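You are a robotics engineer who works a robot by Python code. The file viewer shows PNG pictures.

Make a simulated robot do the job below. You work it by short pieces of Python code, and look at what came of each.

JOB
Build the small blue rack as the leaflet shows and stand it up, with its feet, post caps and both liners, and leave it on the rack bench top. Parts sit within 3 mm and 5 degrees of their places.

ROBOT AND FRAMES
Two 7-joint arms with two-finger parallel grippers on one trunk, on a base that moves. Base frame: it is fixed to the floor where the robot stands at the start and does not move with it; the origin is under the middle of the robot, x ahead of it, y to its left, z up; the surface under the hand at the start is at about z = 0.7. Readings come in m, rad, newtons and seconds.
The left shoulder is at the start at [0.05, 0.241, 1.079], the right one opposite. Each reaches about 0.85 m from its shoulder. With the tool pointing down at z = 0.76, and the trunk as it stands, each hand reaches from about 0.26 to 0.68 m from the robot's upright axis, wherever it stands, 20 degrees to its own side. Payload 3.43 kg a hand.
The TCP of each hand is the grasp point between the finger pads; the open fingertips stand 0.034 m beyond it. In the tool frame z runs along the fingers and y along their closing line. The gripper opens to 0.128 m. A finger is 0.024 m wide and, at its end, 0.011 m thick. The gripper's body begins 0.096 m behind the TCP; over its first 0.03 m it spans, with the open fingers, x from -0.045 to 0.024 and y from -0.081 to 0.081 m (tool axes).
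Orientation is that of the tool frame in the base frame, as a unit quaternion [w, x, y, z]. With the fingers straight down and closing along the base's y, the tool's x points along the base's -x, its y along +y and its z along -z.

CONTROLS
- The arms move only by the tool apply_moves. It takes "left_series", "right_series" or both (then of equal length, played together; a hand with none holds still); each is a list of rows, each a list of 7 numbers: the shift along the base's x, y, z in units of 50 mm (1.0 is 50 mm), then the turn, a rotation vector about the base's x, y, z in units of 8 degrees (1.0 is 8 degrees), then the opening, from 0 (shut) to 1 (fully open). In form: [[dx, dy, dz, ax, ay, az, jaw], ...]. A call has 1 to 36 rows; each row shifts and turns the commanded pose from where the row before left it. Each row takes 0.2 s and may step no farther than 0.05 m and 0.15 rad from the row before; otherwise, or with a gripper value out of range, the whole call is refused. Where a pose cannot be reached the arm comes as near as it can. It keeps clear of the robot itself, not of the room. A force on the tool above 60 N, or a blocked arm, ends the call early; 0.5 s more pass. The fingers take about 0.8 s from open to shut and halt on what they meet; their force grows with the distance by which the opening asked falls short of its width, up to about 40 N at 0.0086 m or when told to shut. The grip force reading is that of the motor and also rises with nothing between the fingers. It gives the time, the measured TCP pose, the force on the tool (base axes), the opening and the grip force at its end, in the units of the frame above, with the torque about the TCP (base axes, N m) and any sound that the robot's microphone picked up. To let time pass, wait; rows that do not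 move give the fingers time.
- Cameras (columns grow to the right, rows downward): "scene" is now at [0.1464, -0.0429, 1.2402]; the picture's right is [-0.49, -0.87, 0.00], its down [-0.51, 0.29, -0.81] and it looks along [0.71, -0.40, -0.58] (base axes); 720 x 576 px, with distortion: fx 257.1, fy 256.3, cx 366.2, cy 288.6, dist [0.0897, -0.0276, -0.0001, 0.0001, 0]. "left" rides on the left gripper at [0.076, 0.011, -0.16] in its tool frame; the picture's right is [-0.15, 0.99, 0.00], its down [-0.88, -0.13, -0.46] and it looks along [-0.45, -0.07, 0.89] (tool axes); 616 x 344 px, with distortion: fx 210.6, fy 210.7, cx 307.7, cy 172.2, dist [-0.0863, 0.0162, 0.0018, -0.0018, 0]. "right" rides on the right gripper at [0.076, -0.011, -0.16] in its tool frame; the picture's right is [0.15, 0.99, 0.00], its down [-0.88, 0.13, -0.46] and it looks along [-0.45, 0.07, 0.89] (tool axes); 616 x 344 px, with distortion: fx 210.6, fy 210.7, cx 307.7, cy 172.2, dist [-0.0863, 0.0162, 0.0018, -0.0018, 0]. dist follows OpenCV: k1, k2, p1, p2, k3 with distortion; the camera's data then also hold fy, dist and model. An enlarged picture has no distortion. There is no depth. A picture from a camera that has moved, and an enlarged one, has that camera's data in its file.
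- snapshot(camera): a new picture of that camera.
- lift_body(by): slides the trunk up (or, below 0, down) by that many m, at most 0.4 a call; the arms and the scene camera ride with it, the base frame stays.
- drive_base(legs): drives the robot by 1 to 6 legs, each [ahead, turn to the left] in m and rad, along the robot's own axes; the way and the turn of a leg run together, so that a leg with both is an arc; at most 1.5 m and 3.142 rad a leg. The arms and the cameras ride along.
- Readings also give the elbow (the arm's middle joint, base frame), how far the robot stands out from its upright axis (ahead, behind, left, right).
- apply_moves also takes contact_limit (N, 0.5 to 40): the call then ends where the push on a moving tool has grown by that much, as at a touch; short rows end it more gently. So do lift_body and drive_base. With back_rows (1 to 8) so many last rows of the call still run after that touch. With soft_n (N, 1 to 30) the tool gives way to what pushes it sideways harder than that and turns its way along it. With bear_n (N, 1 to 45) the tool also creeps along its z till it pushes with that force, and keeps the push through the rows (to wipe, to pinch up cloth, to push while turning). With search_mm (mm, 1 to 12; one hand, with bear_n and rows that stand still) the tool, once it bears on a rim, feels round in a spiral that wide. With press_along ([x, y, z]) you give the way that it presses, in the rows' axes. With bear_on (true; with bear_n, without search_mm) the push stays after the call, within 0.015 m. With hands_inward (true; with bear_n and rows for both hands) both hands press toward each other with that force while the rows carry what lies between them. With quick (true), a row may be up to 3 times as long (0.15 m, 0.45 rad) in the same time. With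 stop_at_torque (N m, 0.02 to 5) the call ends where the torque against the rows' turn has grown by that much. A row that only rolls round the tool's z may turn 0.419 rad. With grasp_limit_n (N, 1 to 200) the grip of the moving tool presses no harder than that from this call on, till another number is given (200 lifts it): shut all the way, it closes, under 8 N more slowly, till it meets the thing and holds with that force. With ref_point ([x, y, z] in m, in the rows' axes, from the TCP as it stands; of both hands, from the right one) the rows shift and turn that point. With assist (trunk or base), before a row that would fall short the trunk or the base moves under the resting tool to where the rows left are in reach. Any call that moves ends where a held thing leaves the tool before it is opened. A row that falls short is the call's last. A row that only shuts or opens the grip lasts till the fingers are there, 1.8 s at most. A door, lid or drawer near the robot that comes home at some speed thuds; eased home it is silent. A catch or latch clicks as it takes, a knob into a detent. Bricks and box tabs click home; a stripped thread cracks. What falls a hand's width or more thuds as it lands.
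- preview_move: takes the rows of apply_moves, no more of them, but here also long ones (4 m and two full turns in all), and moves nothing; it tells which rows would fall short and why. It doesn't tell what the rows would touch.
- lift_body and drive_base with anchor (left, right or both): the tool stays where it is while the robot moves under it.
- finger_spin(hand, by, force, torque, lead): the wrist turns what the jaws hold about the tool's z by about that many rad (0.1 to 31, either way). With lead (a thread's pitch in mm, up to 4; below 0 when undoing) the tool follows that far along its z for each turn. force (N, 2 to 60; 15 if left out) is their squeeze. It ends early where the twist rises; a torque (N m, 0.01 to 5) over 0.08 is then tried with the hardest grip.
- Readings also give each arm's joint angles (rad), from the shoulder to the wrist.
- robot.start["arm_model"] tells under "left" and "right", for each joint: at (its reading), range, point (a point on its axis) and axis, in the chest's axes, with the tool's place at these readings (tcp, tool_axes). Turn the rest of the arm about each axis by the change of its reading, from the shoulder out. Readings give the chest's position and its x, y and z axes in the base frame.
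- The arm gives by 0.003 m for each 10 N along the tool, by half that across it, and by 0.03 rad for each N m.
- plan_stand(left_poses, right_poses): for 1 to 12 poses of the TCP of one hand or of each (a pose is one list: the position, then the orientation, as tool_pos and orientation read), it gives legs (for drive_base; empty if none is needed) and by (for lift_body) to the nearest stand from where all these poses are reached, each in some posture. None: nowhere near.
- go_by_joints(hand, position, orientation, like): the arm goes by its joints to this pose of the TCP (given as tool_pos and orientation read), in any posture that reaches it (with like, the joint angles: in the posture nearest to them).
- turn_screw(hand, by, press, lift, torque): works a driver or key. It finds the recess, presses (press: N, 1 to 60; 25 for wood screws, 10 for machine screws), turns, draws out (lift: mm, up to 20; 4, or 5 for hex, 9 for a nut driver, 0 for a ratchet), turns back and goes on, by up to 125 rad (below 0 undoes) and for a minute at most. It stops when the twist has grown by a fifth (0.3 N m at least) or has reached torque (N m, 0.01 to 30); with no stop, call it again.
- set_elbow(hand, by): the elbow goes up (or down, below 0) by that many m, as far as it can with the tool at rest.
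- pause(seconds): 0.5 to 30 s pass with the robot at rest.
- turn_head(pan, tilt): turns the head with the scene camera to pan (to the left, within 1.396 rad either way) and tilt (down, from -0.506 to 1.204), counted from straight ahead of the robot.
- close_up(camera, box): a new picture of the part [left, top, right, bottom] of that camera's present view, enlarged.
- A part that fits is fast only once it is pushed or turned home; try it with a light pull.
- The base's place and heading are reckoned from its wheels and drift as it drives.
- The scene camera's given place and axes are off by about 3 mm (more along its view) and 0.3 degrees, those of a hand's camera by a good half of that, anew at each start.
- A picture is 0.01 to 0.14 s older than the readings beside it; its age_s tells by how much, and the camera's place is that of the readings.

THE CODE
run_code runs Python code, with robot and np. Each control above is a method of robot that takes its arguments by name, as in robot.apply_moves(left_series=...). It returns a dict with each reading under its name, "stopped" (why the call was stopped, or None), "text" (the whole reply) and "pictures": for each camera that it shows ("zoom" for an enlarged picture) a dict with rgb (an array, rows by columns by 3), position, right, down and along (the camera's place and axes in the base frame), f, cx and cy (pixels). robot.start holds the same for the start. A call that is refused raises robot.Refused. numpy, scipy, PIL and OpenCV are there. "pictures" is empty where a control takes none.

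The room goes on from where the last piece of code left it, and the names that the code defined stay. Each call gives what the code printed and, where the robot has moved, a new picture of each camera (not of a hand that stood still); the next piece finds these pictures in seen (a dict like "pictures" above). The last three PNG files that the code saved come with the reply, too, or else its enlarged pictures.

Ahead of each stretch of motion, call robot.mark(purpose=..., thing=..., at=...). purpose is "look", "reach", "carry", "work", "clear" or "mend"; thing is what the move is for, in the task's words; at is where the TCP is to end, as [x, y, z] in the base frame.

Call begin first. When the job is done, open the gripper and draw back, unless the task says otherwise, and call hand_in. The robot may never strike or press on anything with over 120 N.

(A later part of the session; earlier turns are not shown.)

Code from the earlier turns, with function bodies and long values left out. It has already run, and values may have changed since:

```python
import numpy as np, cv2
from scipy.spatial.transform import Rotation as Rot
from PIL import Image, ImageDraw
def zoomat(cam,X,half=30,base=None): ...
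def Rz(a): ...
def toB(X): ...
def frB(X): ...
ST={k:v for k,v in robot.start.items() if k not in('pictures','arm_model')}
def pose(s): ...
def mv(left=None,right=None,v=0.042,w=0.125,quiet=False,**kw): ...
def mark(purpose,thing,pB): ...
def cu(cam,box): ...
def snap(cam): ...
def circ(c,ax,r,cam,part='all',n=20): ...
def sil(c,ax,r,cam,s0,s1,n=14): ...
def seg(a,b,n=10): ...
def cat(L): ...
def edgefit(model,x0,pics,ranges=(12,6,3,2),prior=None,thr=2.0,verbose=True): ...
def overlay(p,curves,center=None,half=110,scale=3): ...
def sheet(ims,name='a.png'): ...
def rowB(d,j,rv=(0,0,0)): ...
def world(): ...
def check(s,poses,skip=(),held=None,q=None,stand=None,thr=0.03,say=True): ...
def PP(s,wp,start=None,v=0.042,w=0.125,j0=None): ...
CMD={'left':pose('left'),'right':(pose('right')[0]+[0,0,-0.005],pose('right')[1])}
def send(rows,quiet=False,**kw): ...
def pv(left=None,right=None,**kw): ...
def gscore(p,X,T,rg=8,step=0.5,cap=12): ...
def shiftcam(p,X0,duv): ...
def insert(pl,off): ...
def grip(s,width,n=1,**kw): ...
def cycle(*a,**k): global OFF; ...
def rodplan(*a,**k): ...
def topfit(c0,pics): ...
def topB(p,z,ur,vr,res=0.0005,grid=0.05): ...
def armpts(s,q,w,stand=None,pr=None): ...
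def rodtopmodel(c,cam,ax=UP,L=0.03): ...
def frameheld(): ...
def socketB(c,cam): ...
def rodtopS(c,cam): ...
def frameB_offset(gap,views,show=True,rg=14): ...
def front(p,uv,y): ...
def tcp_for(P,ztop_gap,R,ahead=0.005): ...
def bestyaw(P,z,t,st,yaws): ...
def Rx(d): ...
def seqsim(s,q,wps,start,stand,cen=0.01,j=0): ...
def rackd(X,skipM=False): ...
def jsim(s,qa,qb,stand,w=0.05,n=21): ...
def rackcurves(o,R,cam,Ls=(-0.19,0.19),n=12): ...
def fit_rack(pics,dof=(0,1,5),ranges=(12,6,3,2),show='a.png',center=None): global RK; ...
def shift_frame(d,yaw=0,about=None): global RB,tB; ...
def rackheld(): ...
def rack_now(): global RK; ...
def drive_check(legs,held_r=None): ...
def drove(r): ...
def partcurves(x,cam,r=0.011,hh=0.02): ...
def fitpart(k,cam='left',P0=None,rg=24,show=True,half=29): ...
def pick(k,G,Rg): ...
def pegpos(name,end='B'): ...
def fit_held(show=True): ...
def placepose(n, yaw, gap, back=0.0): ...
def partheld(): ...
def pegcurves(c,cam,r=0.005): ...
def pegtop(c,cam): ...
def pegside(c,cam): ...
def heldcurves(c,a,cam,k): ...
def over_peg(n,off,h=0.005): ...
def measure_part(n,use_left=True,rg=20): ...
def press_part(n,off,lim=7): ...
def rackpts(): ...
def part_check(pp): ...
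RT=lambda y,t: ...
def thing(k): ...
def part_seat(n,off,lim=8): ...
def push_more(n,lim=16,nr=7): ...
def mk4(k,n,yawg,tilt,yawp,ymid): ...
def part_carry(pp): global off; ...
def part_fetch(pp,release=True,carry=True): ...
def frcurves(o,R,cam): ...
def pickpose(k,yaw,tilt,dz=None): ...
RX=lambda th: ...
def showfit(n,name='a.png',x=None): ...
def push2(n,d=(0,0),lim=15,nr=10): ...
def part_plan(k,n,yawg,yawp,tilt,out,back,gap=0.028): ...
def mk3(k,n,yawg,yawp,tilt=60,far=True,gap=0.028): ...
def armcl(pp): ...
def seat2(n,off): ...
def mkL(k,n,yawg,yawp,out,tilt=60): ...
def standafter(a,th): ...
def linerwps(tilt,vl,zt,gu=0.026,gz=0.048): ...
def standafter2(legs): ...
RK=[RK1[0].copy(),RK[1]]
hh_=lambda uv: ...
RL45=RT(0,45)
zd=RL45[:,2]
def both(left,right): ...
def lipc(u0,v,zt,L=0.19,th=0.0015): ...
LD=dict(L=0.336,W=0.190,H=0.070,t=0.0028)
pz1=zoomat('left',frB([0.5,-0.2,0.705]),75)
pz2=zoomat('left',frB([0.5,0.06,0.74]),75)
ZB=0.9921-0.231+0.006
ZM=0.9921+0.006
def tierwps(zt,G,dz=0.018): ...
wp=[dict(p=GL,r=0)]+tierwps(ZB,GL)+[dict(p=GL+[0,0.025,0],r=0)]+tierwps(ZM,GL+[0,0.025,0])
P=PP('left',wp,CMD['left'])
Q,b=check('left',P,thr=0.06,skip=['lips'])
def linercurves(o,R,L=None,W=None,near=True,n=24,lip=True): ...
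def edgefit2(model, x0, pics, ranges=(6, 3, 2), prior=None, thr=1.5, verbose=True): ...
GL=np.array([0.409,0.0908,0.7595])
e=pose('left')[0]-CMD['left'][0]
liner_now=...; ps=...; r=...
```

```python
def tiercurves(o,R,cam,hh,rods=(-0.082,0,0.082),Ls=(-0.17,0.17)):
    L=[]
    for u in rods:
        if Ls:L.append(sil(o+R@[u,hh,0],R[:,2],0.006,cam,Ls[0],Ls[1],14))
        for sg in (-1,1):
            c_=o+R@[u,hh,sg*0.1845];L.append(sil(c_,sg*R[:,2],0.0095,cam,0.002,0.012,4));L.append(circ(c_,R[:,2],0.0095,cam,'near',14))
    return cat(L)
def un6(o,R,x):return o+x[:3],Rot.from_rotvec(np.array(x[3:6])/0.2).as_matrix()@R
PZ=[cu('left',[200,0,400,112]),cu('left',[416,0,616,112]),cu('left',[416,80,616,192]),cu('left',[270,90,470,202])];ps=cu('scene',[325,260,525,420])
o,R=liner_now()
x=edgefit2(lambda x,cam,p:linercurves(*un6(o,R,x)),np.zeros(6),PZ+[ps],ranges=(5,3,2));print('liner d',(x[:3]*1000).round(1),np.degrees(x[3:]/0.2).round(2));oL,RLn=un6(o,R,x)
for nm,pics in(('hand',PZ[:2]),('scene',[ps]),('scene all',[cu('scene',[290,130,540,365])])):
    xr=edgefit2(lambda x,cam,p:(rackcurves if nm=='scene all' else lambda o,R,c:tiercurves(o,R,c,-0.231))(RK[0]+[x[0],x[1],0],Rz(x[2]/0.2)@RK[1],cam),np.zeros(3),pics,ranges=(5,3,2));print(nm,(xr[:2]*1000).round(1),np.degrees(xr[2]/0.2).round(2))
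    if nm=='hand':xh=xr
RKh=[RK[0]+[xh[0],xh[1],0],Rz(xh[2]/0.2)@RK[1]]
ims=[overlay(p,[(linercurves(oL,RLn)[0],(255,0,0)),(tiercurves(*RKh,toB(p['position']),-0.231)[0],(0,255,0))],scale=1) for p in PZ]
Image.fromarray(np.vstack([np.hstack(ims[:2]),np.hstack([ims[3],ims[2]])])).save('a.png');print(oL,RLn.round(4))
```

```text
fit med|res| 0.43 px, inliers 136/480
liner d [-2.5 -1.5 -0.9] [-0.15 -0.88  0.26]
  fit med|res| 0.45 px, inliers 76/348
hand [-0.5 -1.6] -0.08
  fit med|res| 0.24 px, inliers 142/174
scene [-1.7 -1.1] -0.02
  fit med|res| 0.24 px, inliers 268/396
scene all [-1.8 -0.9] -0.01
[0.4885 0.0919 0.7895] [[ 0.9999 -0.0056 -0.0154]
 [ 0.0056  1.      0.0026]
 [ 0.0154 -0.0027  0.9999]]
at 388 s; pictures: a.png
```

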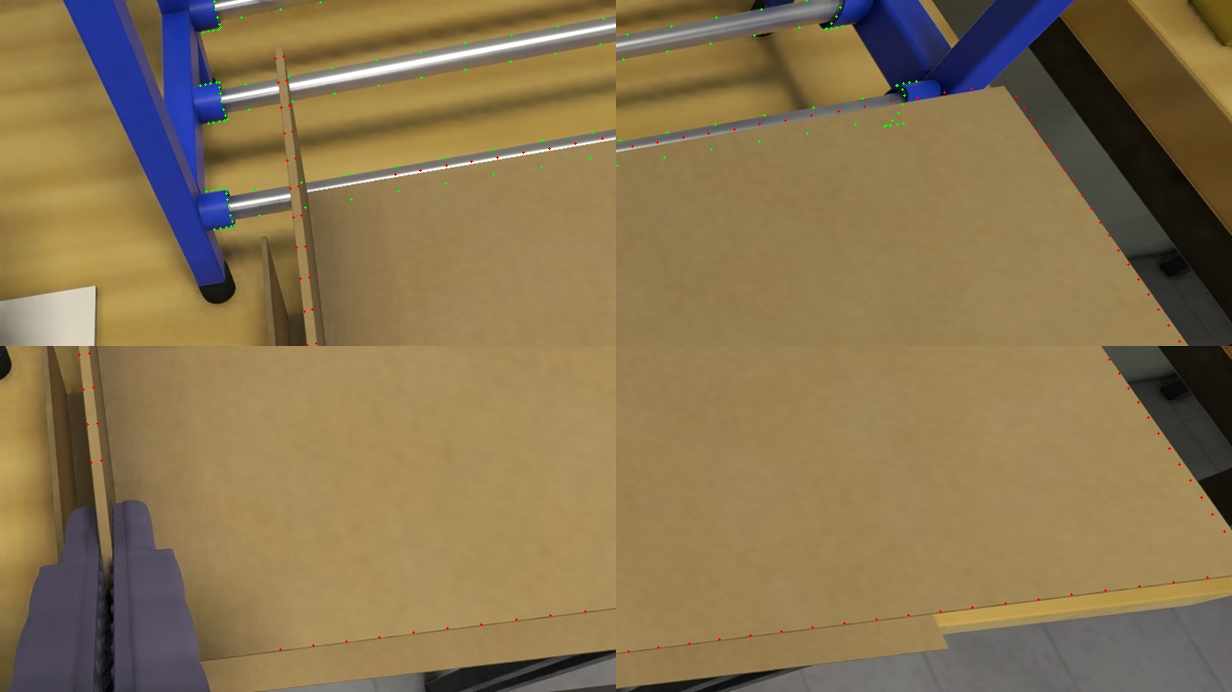

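```python
RK=[np.array([0.6985,-0.0493,0.9921]),Rz(np.radians(0.55))@np.array([[1,0,0],[0,0,-1],[0,1,0.]])]
RY=lambda:np.c_[RK[1][:,0],-RK[1][:,2],RK[1][:,1]]
def liner_goal(zt):return np.r_[(RK[0]+RY()@[0,LD['L']/2,0])[:2],zt],RY()
p,Rt=pose('left');o,R=liner_now();o=o+[-0.0012,-0.0014,-0.0005];R=Rz(np.radians(0.15))@R;LT=[Rt.T@(o-p),Rt.T@R]
def tcp_of(o,R):Rt=R@LT[1].T;return o-Rt@LT[0],Rt
og,Rgl=liner_goal(ZB);pT,RTt=tcp_of(og,Rgl);print(pT,np.degrees(Rot.from_matrix(RTt@RL45.T).as_rotvec()))
ins=[dict(p=[p[0]+0.010,pT[1]-0.002,p[2]],R=RTt,r=0.012,v=0.02),dict(p=pT+[-0.02,0,0.018],r=0.02,v=0.032),dict(p=pT+[0,0,0.004],v=0.014)]
def linerheld():
    return np.array([np.r_[LT[0]+LT[1]@[a,b,c],0.0015] for a in np.linspace(-0.095,0.095,12) for b,c in [(0,0),(0,0.07),(-0.17,0),(-0.34,0)]])
P=PP('left',ins,CMD['left']);Q,b=check('left',P[:-4],thr=0.05,skip=['lips'],held=linerheld());print(pv(left=ins))
if b['rack'][0]>0.004:
    mark('carry','upper liner',pT);r=mv(left=ins)
    o,R=liner_now();pl=snap('left');ps=cu('scene',[315,245,485,381])
    sheet([overlay(pl,[(linercurves(o,R)[0],(255,0,0))],scale=2)]);sheet([overlay(ps,[(linercurves(o,R)[0],(255,0,0))],scale=1)],'b.png');print(o-og)
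```

```text
[0.6168 0.1182 0.8256] [-0.1086  0.0019  0.412 ]
   left 18 rows; q [ 1.52  0.28 -2.05  1.39 -2.4   1.18  1.89] m 0.43 err 0.000 {'leaflet': (0.047, 'hand', 17), 'rack': (0.012, 'hand', 17)}
ok
t=390.1 stopped:  [] chest z 1.174
  left p [0.6196 0.1189 0.8285] err [ 2.8  0.7 -1.1] z [ 0.706  0.006 -0.708] y [ 0.01  -1.     0.001] F [ 0.1  0.3 -1. ] M [ 0.02  0.07 -0.04] w 0.0025 
      q [ 1.54  0.24 -2.14  1.29 -2.34  1.07  1.89] elb [0.39 0.36 1.16]
[0.0027 0.001  0.0028]
at 390 s; pictures: scene, left, a.png, b.png
```

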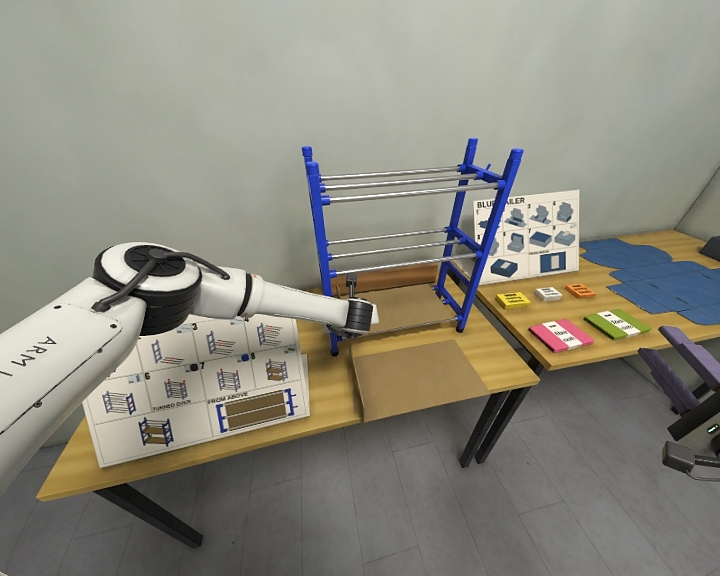

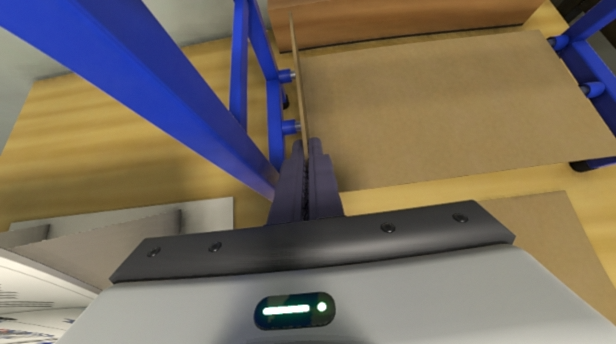

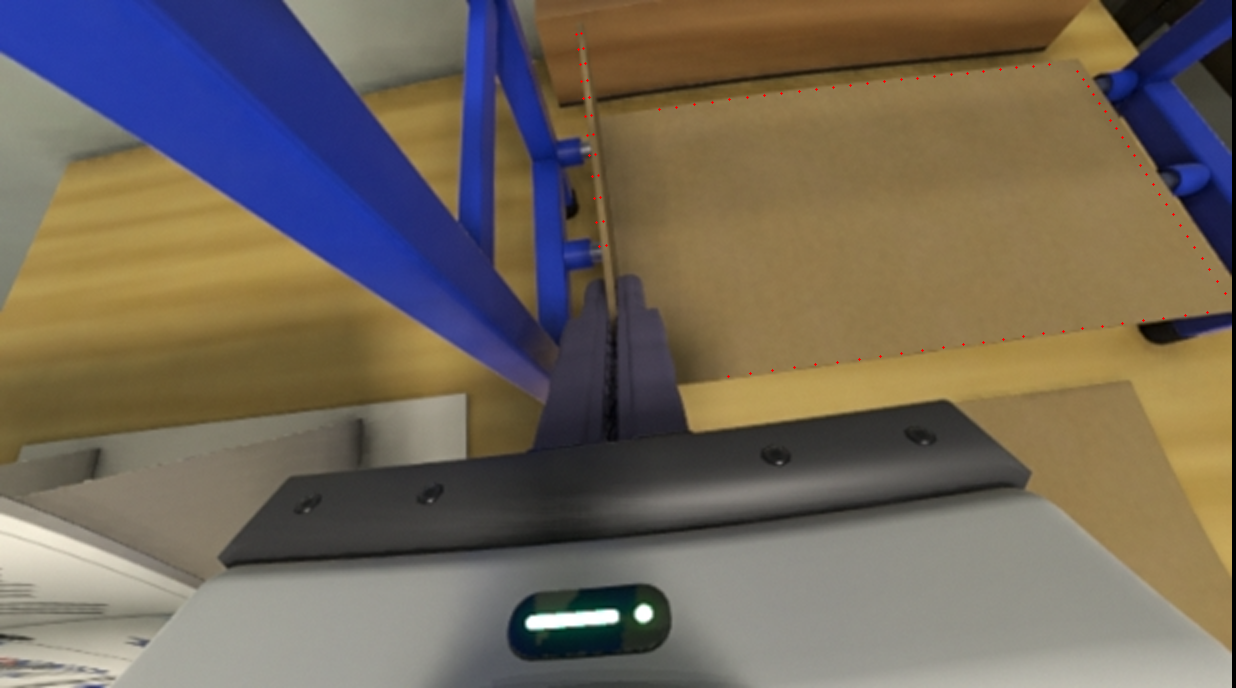

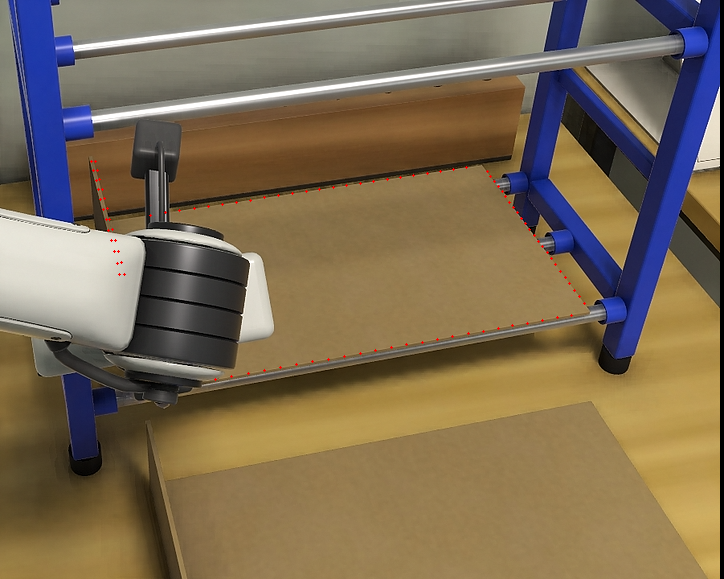

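```python
def sockcurves(o,R,cam,hh,which):
    L=[]
    for u,sg in which:   # sg=-1: left (frame A) end
        c_=o+R@[u,hh,sg*0.1845];L.append(sil(c_,sg*R[:,2],0.0095,cam,0.0015,0.012,6));L.append(circ(c_,R[:,2],0.0095,cam,'near',24));L.append(sil(c_,-sg*R[:,2],0.006,cam,0.003,0.007,3))
    return cat(L)
def zoomsat(cam,Xs,half):
    b=snap(cam);return [zoomat(cam,frB(X),half,b) for X in Xs]
hh=-0.231
SKs=lambda u,sg,hh:RK[0]+RK[1]@[u,hh,sg*0.1845]
HZ=zoomsat('left',[SKs(0.082,-1,hh)+[0.005,-0.02,0.01],SKs(0,-1,hh)+[0,-0.01,0],SKs(0.082,1,hh)+[0,0.01,0],SKs(0,1,hh),SKs(-0.082,1,hh)+[0,0.03,0],SKs(-0.082,-1,hh)+[-0.01,-0.07,0]],29)
o,R=liner_now()
def drawall(p,o,R,RKx,hh):return overlay(p,[(linercurves(o,R,n=90)[0],(255,0,0)),(sockcurves(*RKx,toB(p['position']),hh,[(u,s) for u in(-0.082,0,0.082) for s in(-1,1)])[0],(0,255,0))],scale=1)
ims=[drawall(p,o,R,RK,hh) for p in HZ]
Image.fromarray(np.vstack([np.hstack([ims[0],ims[2]]),np.hstack([ims[1],ims[3]]),np.hstack([ims[5],ims[4]])])).save('a.png')
SZ=zoomsat('scene',[SKs(0,1,hh),SKs(0,-1,hh)],48);sheet([drawall(p,o,R,RK,hh) for p in SZ[::-1]],'b.png')
```

```text
at 390 s; pictures: a.png, b.png
```

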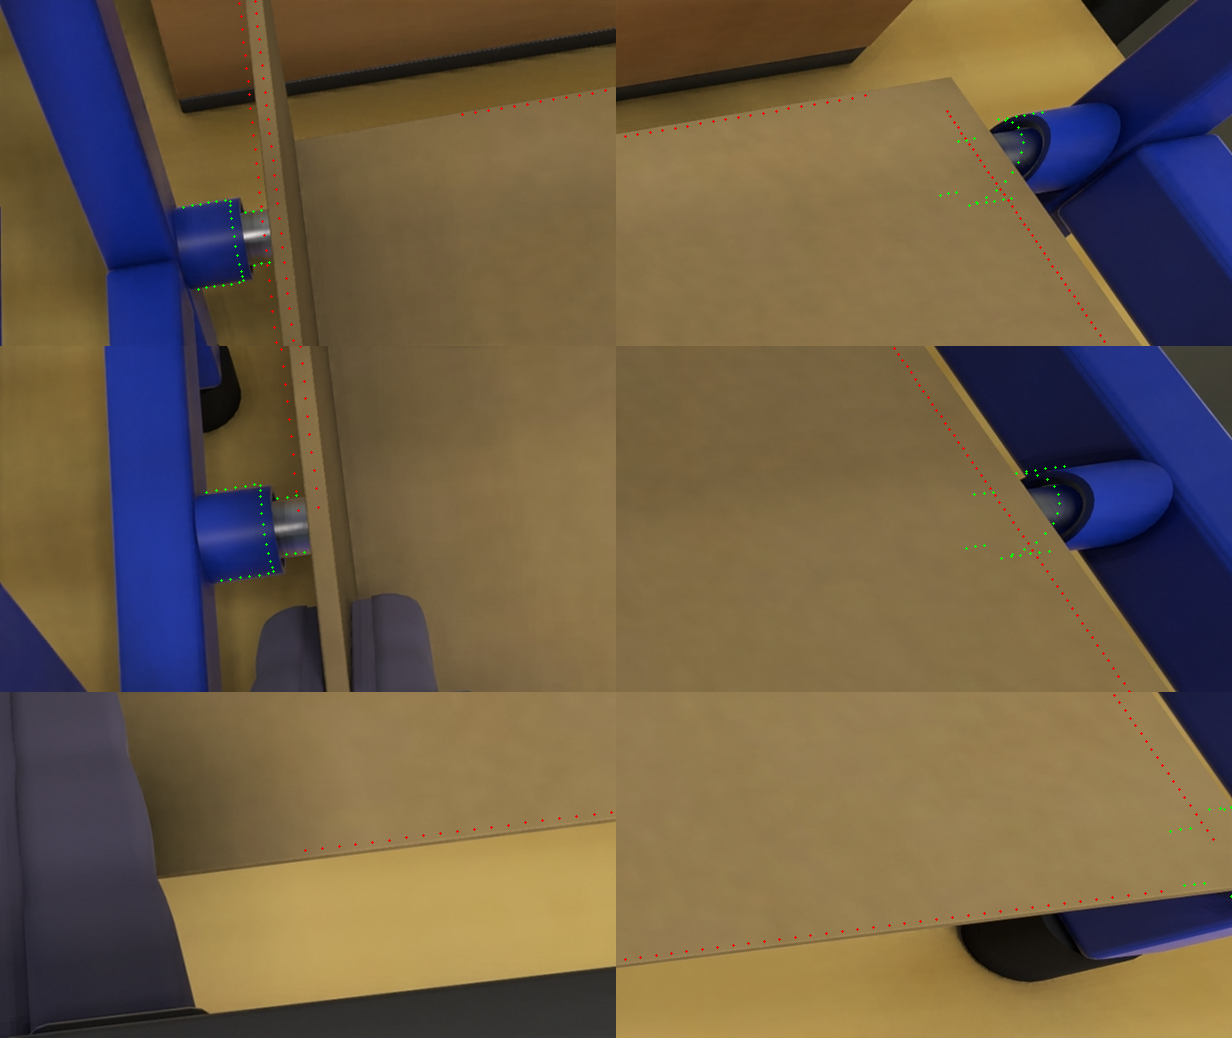

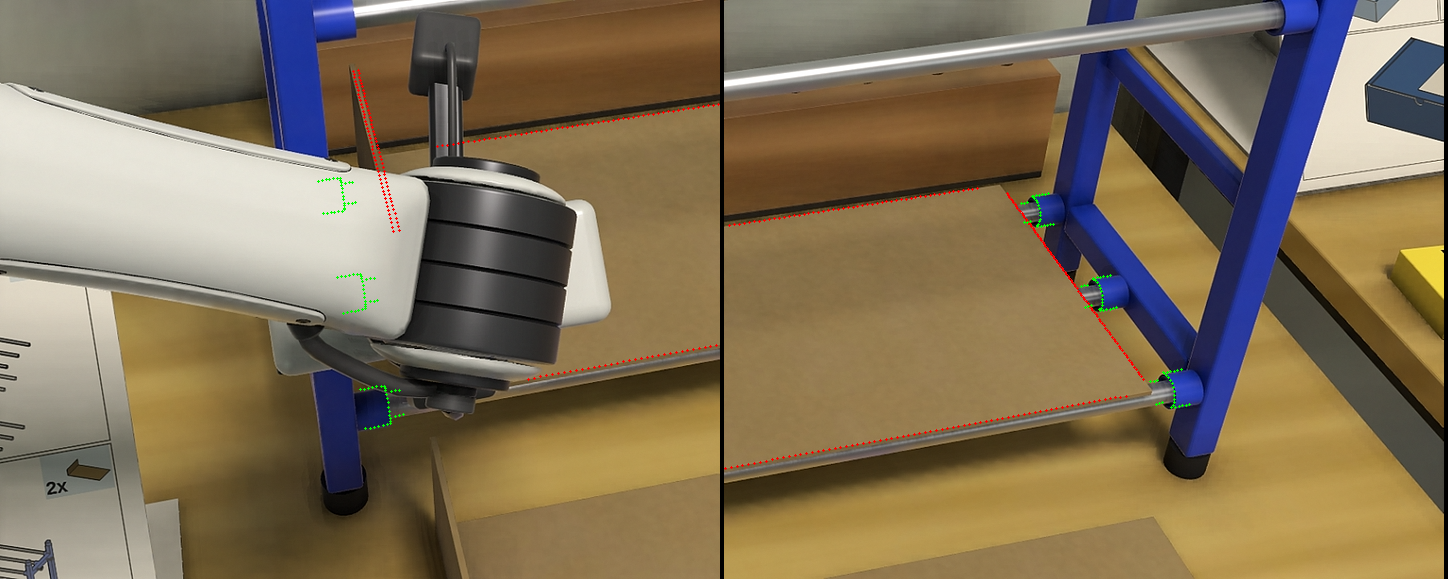

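```python
def lerr(zt):
    o,R=liner_now();og,Rg=liner_goal(zt);c=o+R@[0,-0.17,0]-(og+Rg@[0,-0.17,0]);return c,np.degrees(Rot.from_matrix(R@Rg.T).as_rotvec())
c,a_=lerr(ZB);print(c*1000,a_)
r=send({'left_series':[rowB([-0.0028,-0.001,-0.0012],0),rowB([0,0,-0.0016],0),rowB([0,0,0],0)]})
c,a_=lerr(ZB);print(c*1000,a_)
```

```text
[3.2345 0.9943 2.7443] [0.0291 0.0495 0.1786]
t=391.2 stopped:  [] chest z 1.173
  left p [0.6158 0.1179 0.8268] err [1.8 0.6 0. ] z [ 0.708  0.006 -0.706] y [ 0.008 -1.     0.   ] F [-0.6 -0.1  0. ] M [ 0.08  0.05 -0.01] w 0.0025 
      q [ 1.55  0.23 -2.16  1.3  -2.34  1.07  1.91] elb [0.39 0.36 1.15]
[-0.7021 -0.181   1.0511] [ 0.0958 -0.0917  0.0648]
at 391 s; pictures: scene, left
```

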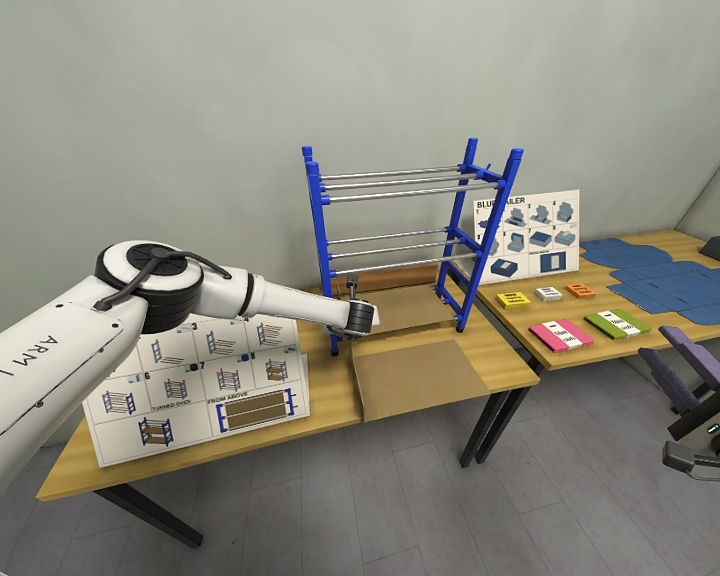

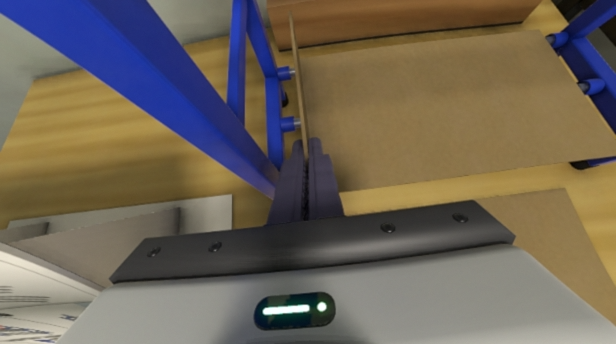

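```python
mark('clear','upper liner',pose('left')[0]-zd*0.06);grip('left',0.012)
def relfit(hh,zt,show=True,hand=True):
    og,Rg=liner_goal(zt);out=[]
    P_=lambda a,b,c:og+Rg@[a,b,c];t=LD['t'];H=LD['H'];L=LD['L']
    ims=[]
    def local(p,socks,edges,name):
        cam=toB(p['position']);X,T=sockcurves(*RK,cam,hh,socks)
        if name.endswith('R') and name[0]=='h':
            X,T=cat([circ(SKs(u,s,hh),RK[1][:,2],0.0095,cam,'all',60) for u,s in socks]);k=(X[:,2]-SKs(0,1,hh)[2]>0.002);X,T=X[k],T[k]
        d,_=gscore(p,X,T,32 if name[0]=='h' else 8,0.5 if name[0]=='s' else 1,cap=10);q=shiftcam(p,X.mean(0),d)
        x=np.zeros(2);Xe,Te=cat(edges)
        x=edgefit2(lambda x,cam,p:(Xe+np.r_[x,0],Te),np.zeros(2),[q],ranges=(10,5,2) if name[0]=='h' else (5,3,2),prior=[0.01,0.01],thr=0.8,verbose=False)
        print('  ',name,'dU,dV mm',(x*1000).round(1));ims.append(overlay(q,[(X,(0,255,0)),(Xe+np.r_[x,0],(255,0,0))],X.mean(0),170,1));return x
    if hand:
        A,B=zoomsat('left',[SKs(0.082,-1,hh)+[0.005,-0.02,0.01],SKs(0.082,1,hh)+[0,0.01,0]],29)
        out.append(local(A,[(0.082,-1)],[seg(P_(0.095,-0.01,t),P_(0.095,-0.05,t),20),seg(P_(0.01,0,H),P_(0.05,0,H),14),seg(P_(0.01,-t,H),P_(0.05,-t,H),14)],'hand L'))
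        out.append(local(B,[(0.082,1)],[seg(P_(0.095,-L,t),P_(0.095,-L+0.05,t),20),seg(P_(0.095,-L,t),P_(0.05,-L,t),20)],'hand R'))
    A,B=zoomsat('scene',[SKs(0,-1,hh),SKs(0,1,hh)],48)
    out.append(local(B,[(0.082,1),(0,1),(-0.082,1)],[seg(P_(0.095,-L,t),P_(0.095,-L+0.07,t),20),seg(P_(0.095,-L,t),P_(-0.095,-L,t),40),seg(P_(-0.095,-L,0),P_(-0.095,-L+0.07,0),20)],'scene R'))
    if not hand:out.append(local(A,[(0,-1),(-0.082,-1)],[seg(P_(-0.095,-0.005,0),P_(-0.095,-0.07,0),20),seg(P_(-0.095,0,H),P_(0.095,0,H),20),seg(P_(-0.095,-t,H),P_(0.095,-t,H),20),seg(P_(-0.095,0,0),P_(-0.095,0,H),12)],'scene L'))
    if show:sheet([cv2.resize(i,None,fx=1.5,fy=1.5,interpolation=cv2.INTER_CUBIC) for i in ims])
    return out
_=relfit(-0.231,ZB)
```

```text
t=391.9 stopped:  [] chest z 1.173
  left p [0.6155 0.1175 0.8271] err [1.5 0.2 0.3] z [ 0.706  0.006 -0.708] y [ 0.008 -1.     0.001] F [-0.6 -0.3  0. ] M [-0.03 -0.01 -0.03] w 0.0124 
      q [ 1.55  0.23 -2.16  1.3  -2.33  1.07  1.91] elb [0.39 0.36 1.16]
   hand L dU,dV mm [-0.3  1. ]
   hand R dU,dV mm [1.1 0.1]
   scene R dU,dV mm [1.5 0.2]
at 392 s; pictures: scene, left, a.png
```

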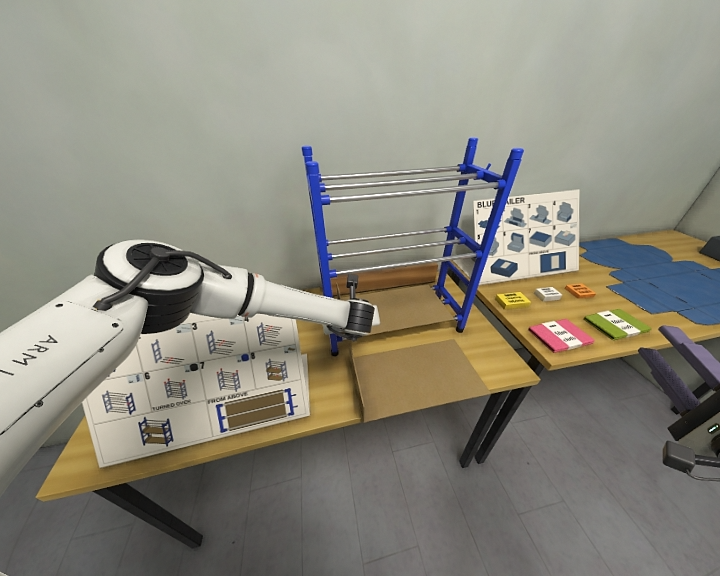

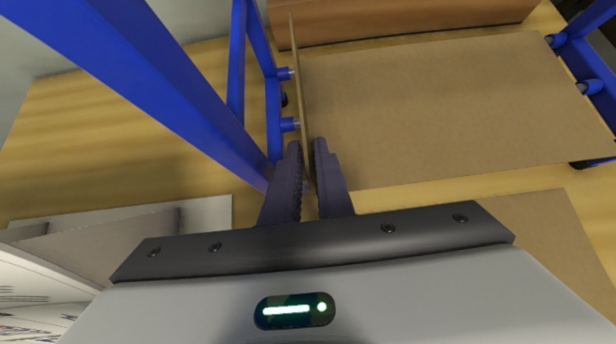

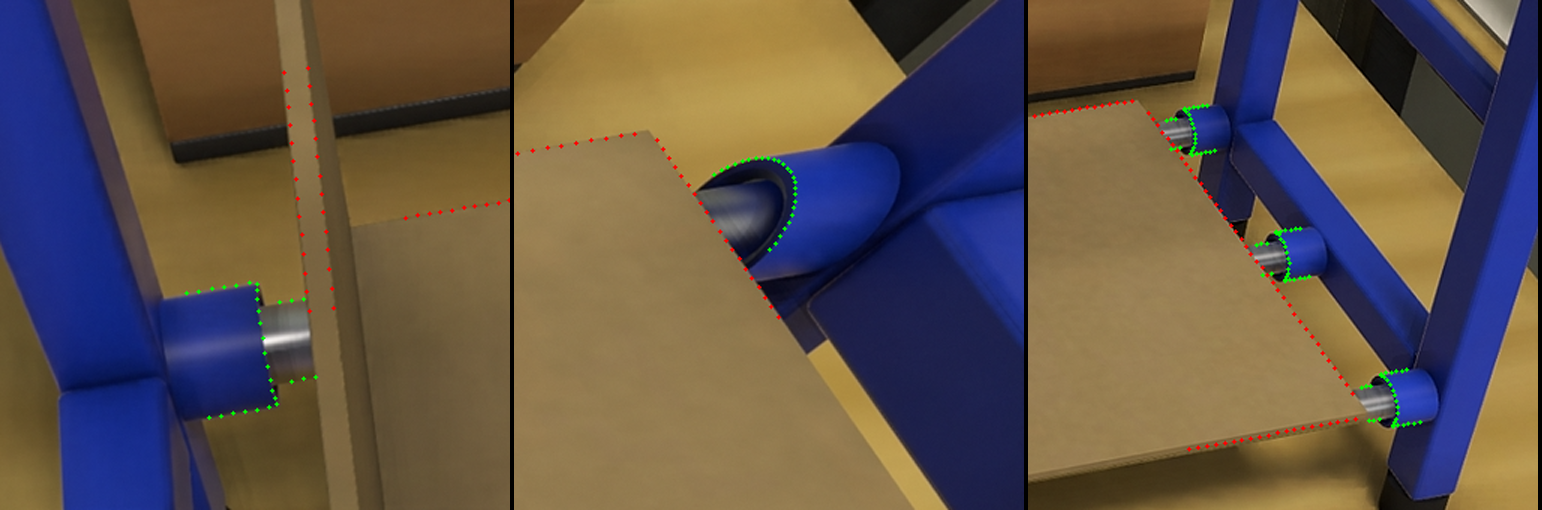

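```python
p0,R0=CMD['left'];LIN={'u0':0.393,'lips':[0.116]}
GL2=np.array([0.393+0.014,0.1155,0.770-0.013])
wp=[dict(p=p0-R0[:,2]*0.075,r=0.012,v=0.022),dict(p=[0.40,0.116,0.865],R=RL45,r=0.04),dict(p=GL2-zd*0.066,v=0.022)]
P=PP('left',wp,CMD['left']);Q,b=check('left',P[3:],thr=0.05);print(pv(left=wp))
mark('reach','second liner',GL2);r=mv(left=wp)
pz1=zoomat('left',frB([0.5,-0.18,0.705]),75);pz2=zoomat('left',frB([0.5,0.06,0.74]),75)
x=edgefit2(lambda x,cam,p:linercurves(np.r_[x[:2],0.700],Rz(x[2]/0.2)),[0.489,0.117,0],[pz1,pz2],ranges=(6,3,2));print(x.round(4),np.degrees(x[2]/0.2));X2=x
sheet([overlay(p,[(linercurves(np.r_[x[:2],0.700],Rz(x[2]/0.2))[0],(255,0,0))],scale=1) for p in(pz2,pz1)],'b.png')
_=relfit(-0.231,ZB,hand=False)
```

```text
left 21 rows; q [ 1.41  0.06 -2.14  1.91 -2.47  1.7   2.46] m 0.31 err 0.000 {'rack': (0.012, 'hand', 0), 'lips': (0.015, 'hand', 20)}
ok
t=394.6 stopped:  [] chest z 1.172
  left p [0.3606 0.1163 0.8039] err [0.3 0.8 0.2] z [ 0.71   0.002 -0.704] y [ 0.007 -1.     0.004] F [-0.1  0.8 -0.1] M [-0.    0.01  0.03] w 0.0124 
      q [ 1.48  0.01 -2.2   1.91 -2.4   1.64  2.53] elb [0.36 0.3  1.13]
  fit med|res| 0.17 px, inliers 87/192
[0.4889 0.1147 0.0004] 0.10052945932957454
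   scene R dU,dV mm [-0.6  0.2]
   scene L dU,dV mm [-0.1  0.5]
at 395 s; pictures: scene, left, b.png, a.png
```

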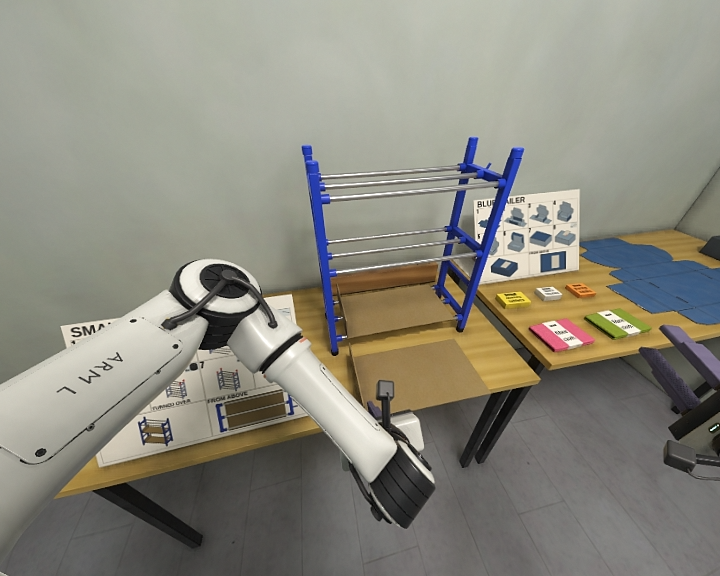

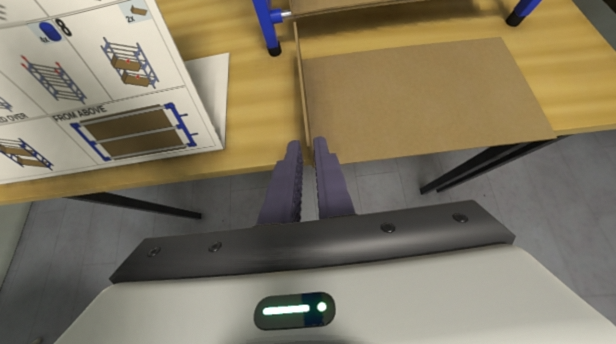

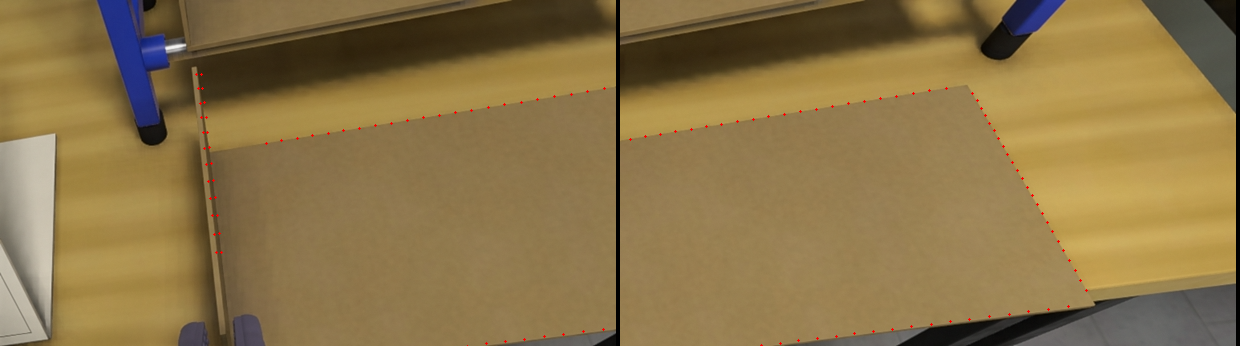

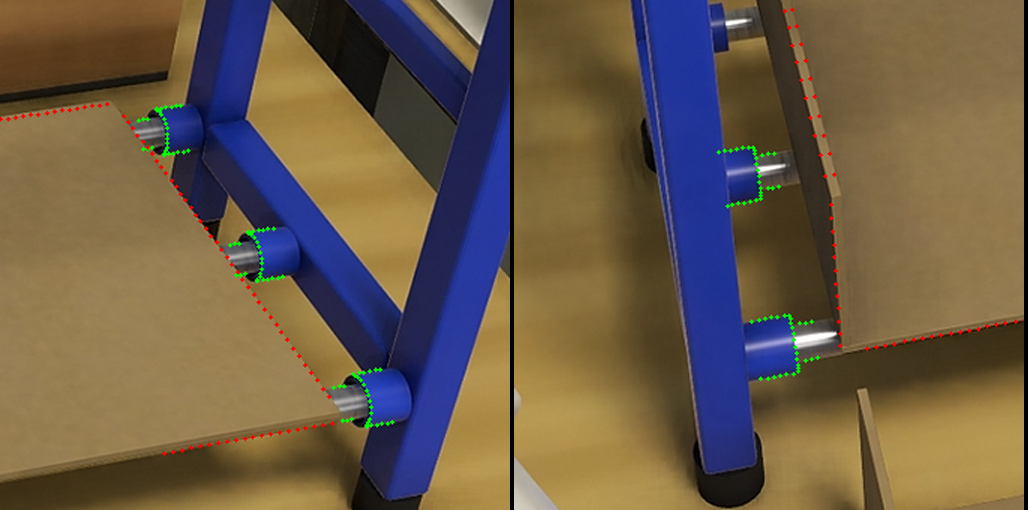

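```python
GL2=np.array([0.4079,0.1155,0.757]);e=pose('left')[0]-CMD['left'][0]
r=mv(left=[dict(p=GL2-e*0.5+[0,0.001,0],R=RL45,v=0.018)])
if not r.get('stopped') and np.linalg.norm(ST['left_ft_force'])<3:
    grip('left',0);pg,Rg_=pose('left')
    o_=Rg_.T@(np.array([0.4889,0.1168,0.700])-pg);LT=[np.array([o_[0],-0.0014,o_[2]]),Rg_.T@Rz(0.002)];LT[1]=Rot.from_rotvec([0,0,0]).as_matrix()@RL45.T;print(o_)
    og,Rgl=liner_goal(ZM);pT,RTt=tcp_of(og,Rgl);print(pT)
    p=CMD['left'][0]
    up=[dict(p=p+[-0.004,0,0.05],r=0.02,v=0.025),dict(p=[p[0]-0.006,pT[1],pT[2]-0.02],R=RTt,r=0.025,v=0.036),dict(p=[p[0]+0.004,pT[1],pT[2]+0.021],v=0.022)]
    ins=[dict(p=pT+[-0.02,0,0.018],r=0.02,v=0.032),dict(p=pT+[-0.001,0,0.004],v=0.014)]
    P=PP('left',up+ins,CMD['left']);Q,b=check('left',P[3:-4],thr=0.06,skip=['lips'],held=linerheld());t=pv(left=up+ins);print(t)
    if t=='ok' and b['rack'][0]>0.004:
        mark('carry','second liner',pT);r=mv(left=up)
        o,R=liner_now();pl=snap('left');ps=snap('scene')
        sheet([overlay(pl,[(linercurves(o,R)[0],(255,0,0)),(tiercurves(*RK,toB(pl['position']),0)[0],(0,255,0))],scale=2)]);sheet([overlay(ps,[(linercurves(o,R)[0],(255,0,0))],[0.5,-0.05,1.0],150,3)],'b.png');print(o)
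```

```text
t=396.2 stopped:  [] chest z 1.172
  left p [0.4102 0.1154 0.7568] err [ 2.4 -0.6 -0.1] z [ 0.708 -0.001 -0.706] y [-0.001 -1.     0.001] F [-1.1 -0.1 -1. ] M [0.01 0.03 0.02] w 0.0124 
      q [ 1.42  0.05 -2.27  1.72 -2.5   1.47  2.45] elb [0.37 0.31 1.11]
t=397.0 stopped:  [] chest z 1.172
  left p [0.4102 0.1154 0.7568] err [ 2.4 -0.6 -0.1] z [ 0.708 -0.003 -0.706] y [-0.001 -1.     0.003] F [ 0.3 -0.1  0.6] M [ 0.06 -0.02  0.04] w 0.0025 
      q [ 1.42  0.05 -2.27  1.72 -2.5   1.47  2.45] elb [0.37 0.31 1.11]
[ 0.0153 -0.0016  0.0958]
[0.6183 0.1185 1.055 ]
   left 33 rows; q [ 1.96  0.36 -1.91  1.52 -1.99  1.37  1.6 ] m 0.30 err 0.000 {'bench': (0.035, 'held', 0), 'rack': (0.011, 'hand', 31)}
ok
t=399.8 stopped:  [] chest z 1.172
  left p [0.4124 0.1197 1.0773] err [0.7 1.2 1.3] z [ 0.709  0.009 -0.705] y [ 0.013 -1.    -0.   ] F [-0.2 -0.7  0. ] M [ 0.04  0.04 -0.02] w 0.0025 
      q [ 2.03  0.29 -1.74  2.04 -1.88  1.74  2.08] elb [0.36 0.39 1.3 ]
[0.4912 0.1221 1.0206]
at 400 s; pictures: scene, left, a.png, b.png
```

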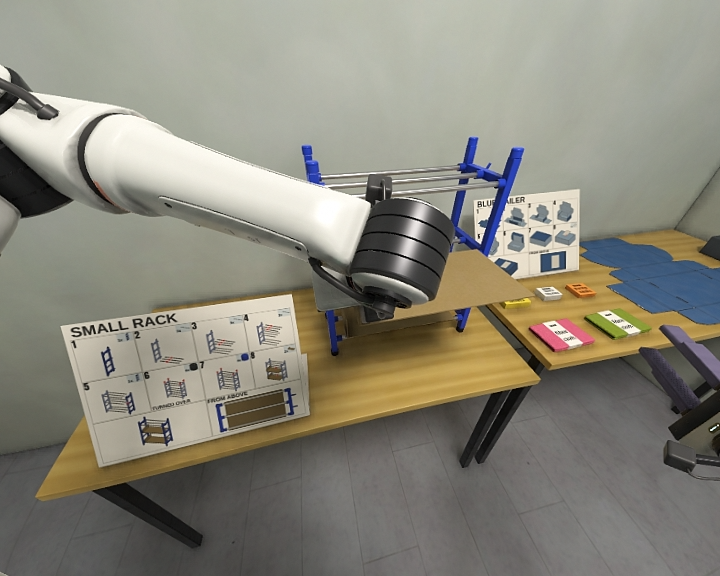

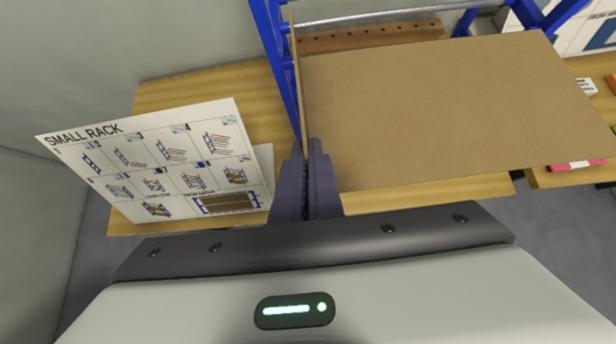

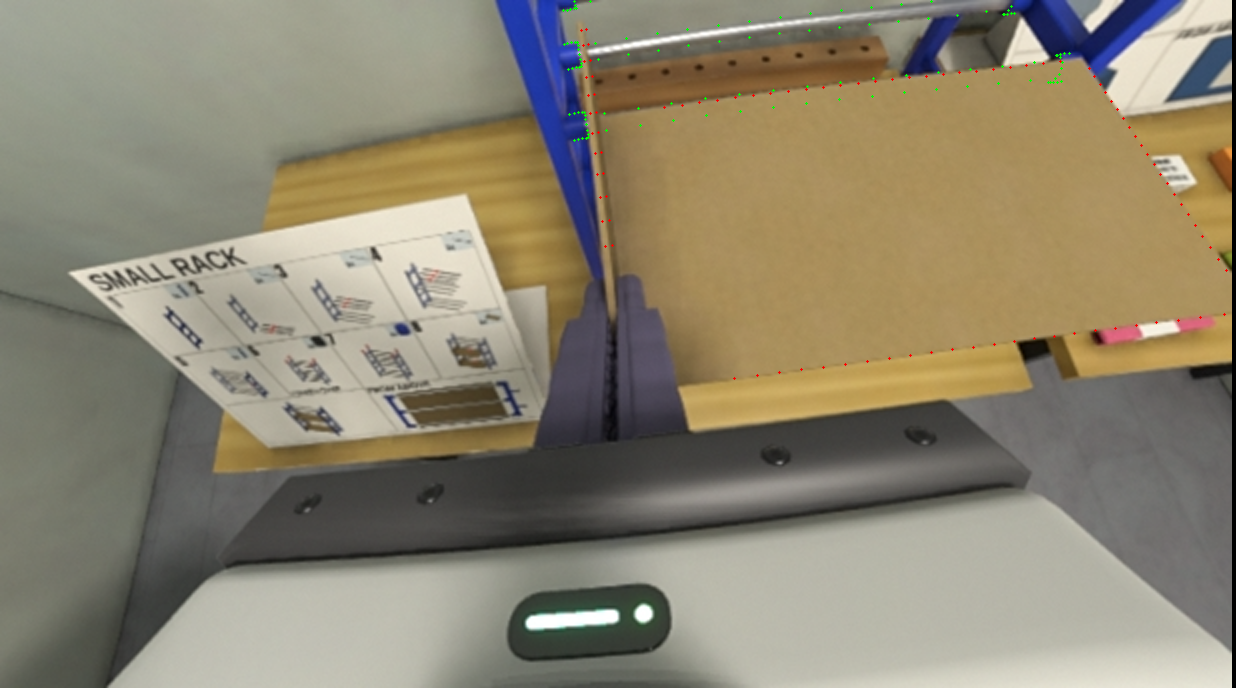

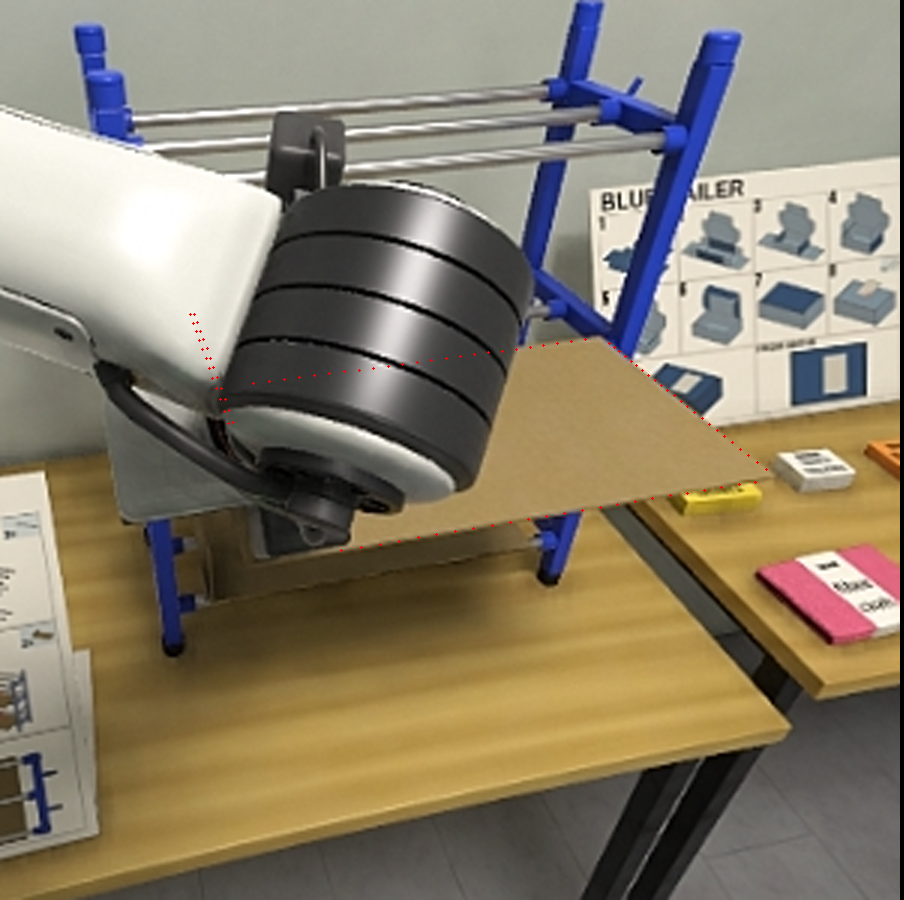

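```python
r=mv(left=ins)
c,a_=lerr(ZM);print(c*1000,a_)
o,R=liner_now();_=relfit(0.0,o[2])
```

```text
t=402.2 stopped:  [] chest z 1.171
  left p [0.6181 0.117  1.0591] err [ 0.8 -1.5  0.1] z [ 0.711  0.009 -0.704] y [ 0.011 -1.    -0.001] F [-0.1  1.   0.3] M [ 0.06 -0.    0.04] w 0.0025 
      q [ 1.89  0.37 -1.86  1.45 -2.05  1.37  1.55] elb [0.38 0.41 1.26]
[ 0.3517 -1.3308  4.2176] [ 0.0818 -0.2896  0.0878]
   hand L dU,dV mm [-1.9 -1. ]
   hand R dU,dV mm [-0.8 -0.2]
   scene R dU,dV mm [4.4 0.2]
at 402 s; pictures: scene, left, a.png
```

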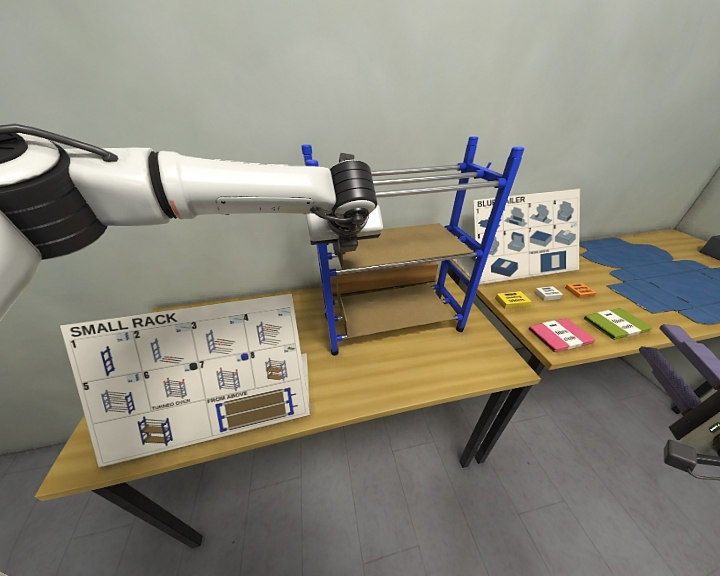

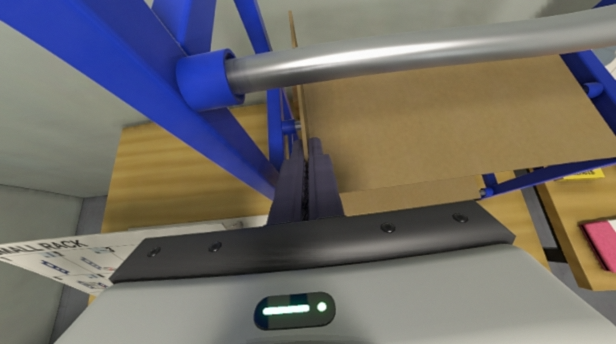

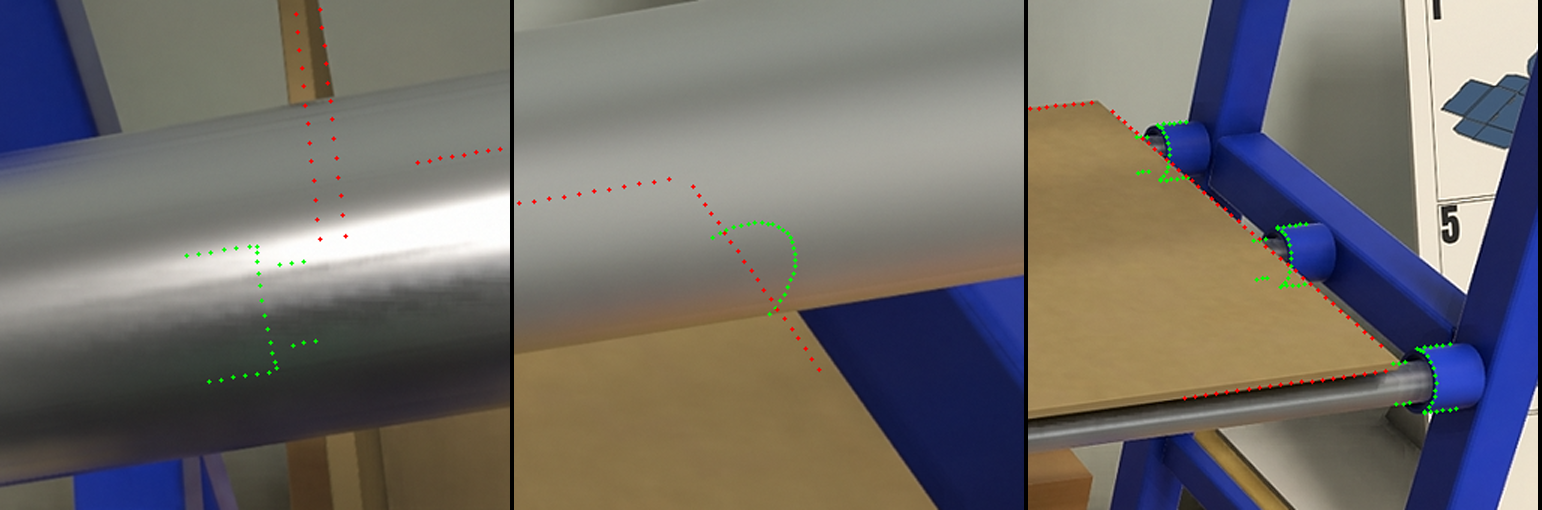

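```python
def relfit2(hh,zt,name='a.png'):
    og,Rg=liner_goal(zt);P_=lambda a,b,c:og+Rg@[a,b,c];t=LD['t'];H=LD['H'];L=LD['L'];ims=[]
    b=snap('left')
    for nm,ctr,X,T,edges,half in [('L',SKs(0,-1,hh)+[-0.04,-0.02,0.015],*sockcurves(*RK,toB(b['position']),hh,[(0,-1)]),[seg(P_(-0.095,-0.033,t),P_(-0.095,-0.08,t),20),seg(P_(-0.04,0,H),P_(0.0,0,H),14),seg(P_(-0.04,-t,H),P_(0.0,-t,H),14)],46),
        ('R',SKs(0,1,hh)+[-0.05,0.01,0],*[a[circ(SKs(0,1,hh),RK[1][:,2],0.0095,toB(b['position']),'all',60)[0][:,2]-SKs(0,1,hh)[2]>0.004] for a in circ(SKs(0,1,hh),RK[1][:,2],0.0095,toB(b['position']),'all',60)],[seg(P_(-0.095,-L+0.02,t),P_(-0.095,-L+0.07,t),20),seg(P_(0.02,-L,t),P_(-0.05,-L,t),30)],50)]:
        p=zoomat('left',frB(ctr),half,b);d,sc=gscore(p,X,T,24,0.5,cap=10);q=shiftcam(p,X.mean(0),d);Xe,Te=cat(edges)
        x=edgefit2(lambda x,cam,p:(Xe+np.r_[x,0],Te),np.zeros(2),[q],ranges=(7,4,2),prior=[0.01,0.01],thr=0.8,verbose=False)
        print('  ',nm,'shift px',d,'dU,dV mm',(x*1000).round(1));ims.append(overlay(q,[(X,(0,255,0)),(Xe+np.r_[x,0],(255,0,0))],ctr,172,2))
    sheet(ims,name)
relfit2(0.0,o[2])
```

```text
L shift px [2.  1.5] dU,dV mm [0.8 1.1]
   R shift px [13.   0.5] dU,dV mm [-1.8 -0.8]
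at 402 s; pictures: a.png
```

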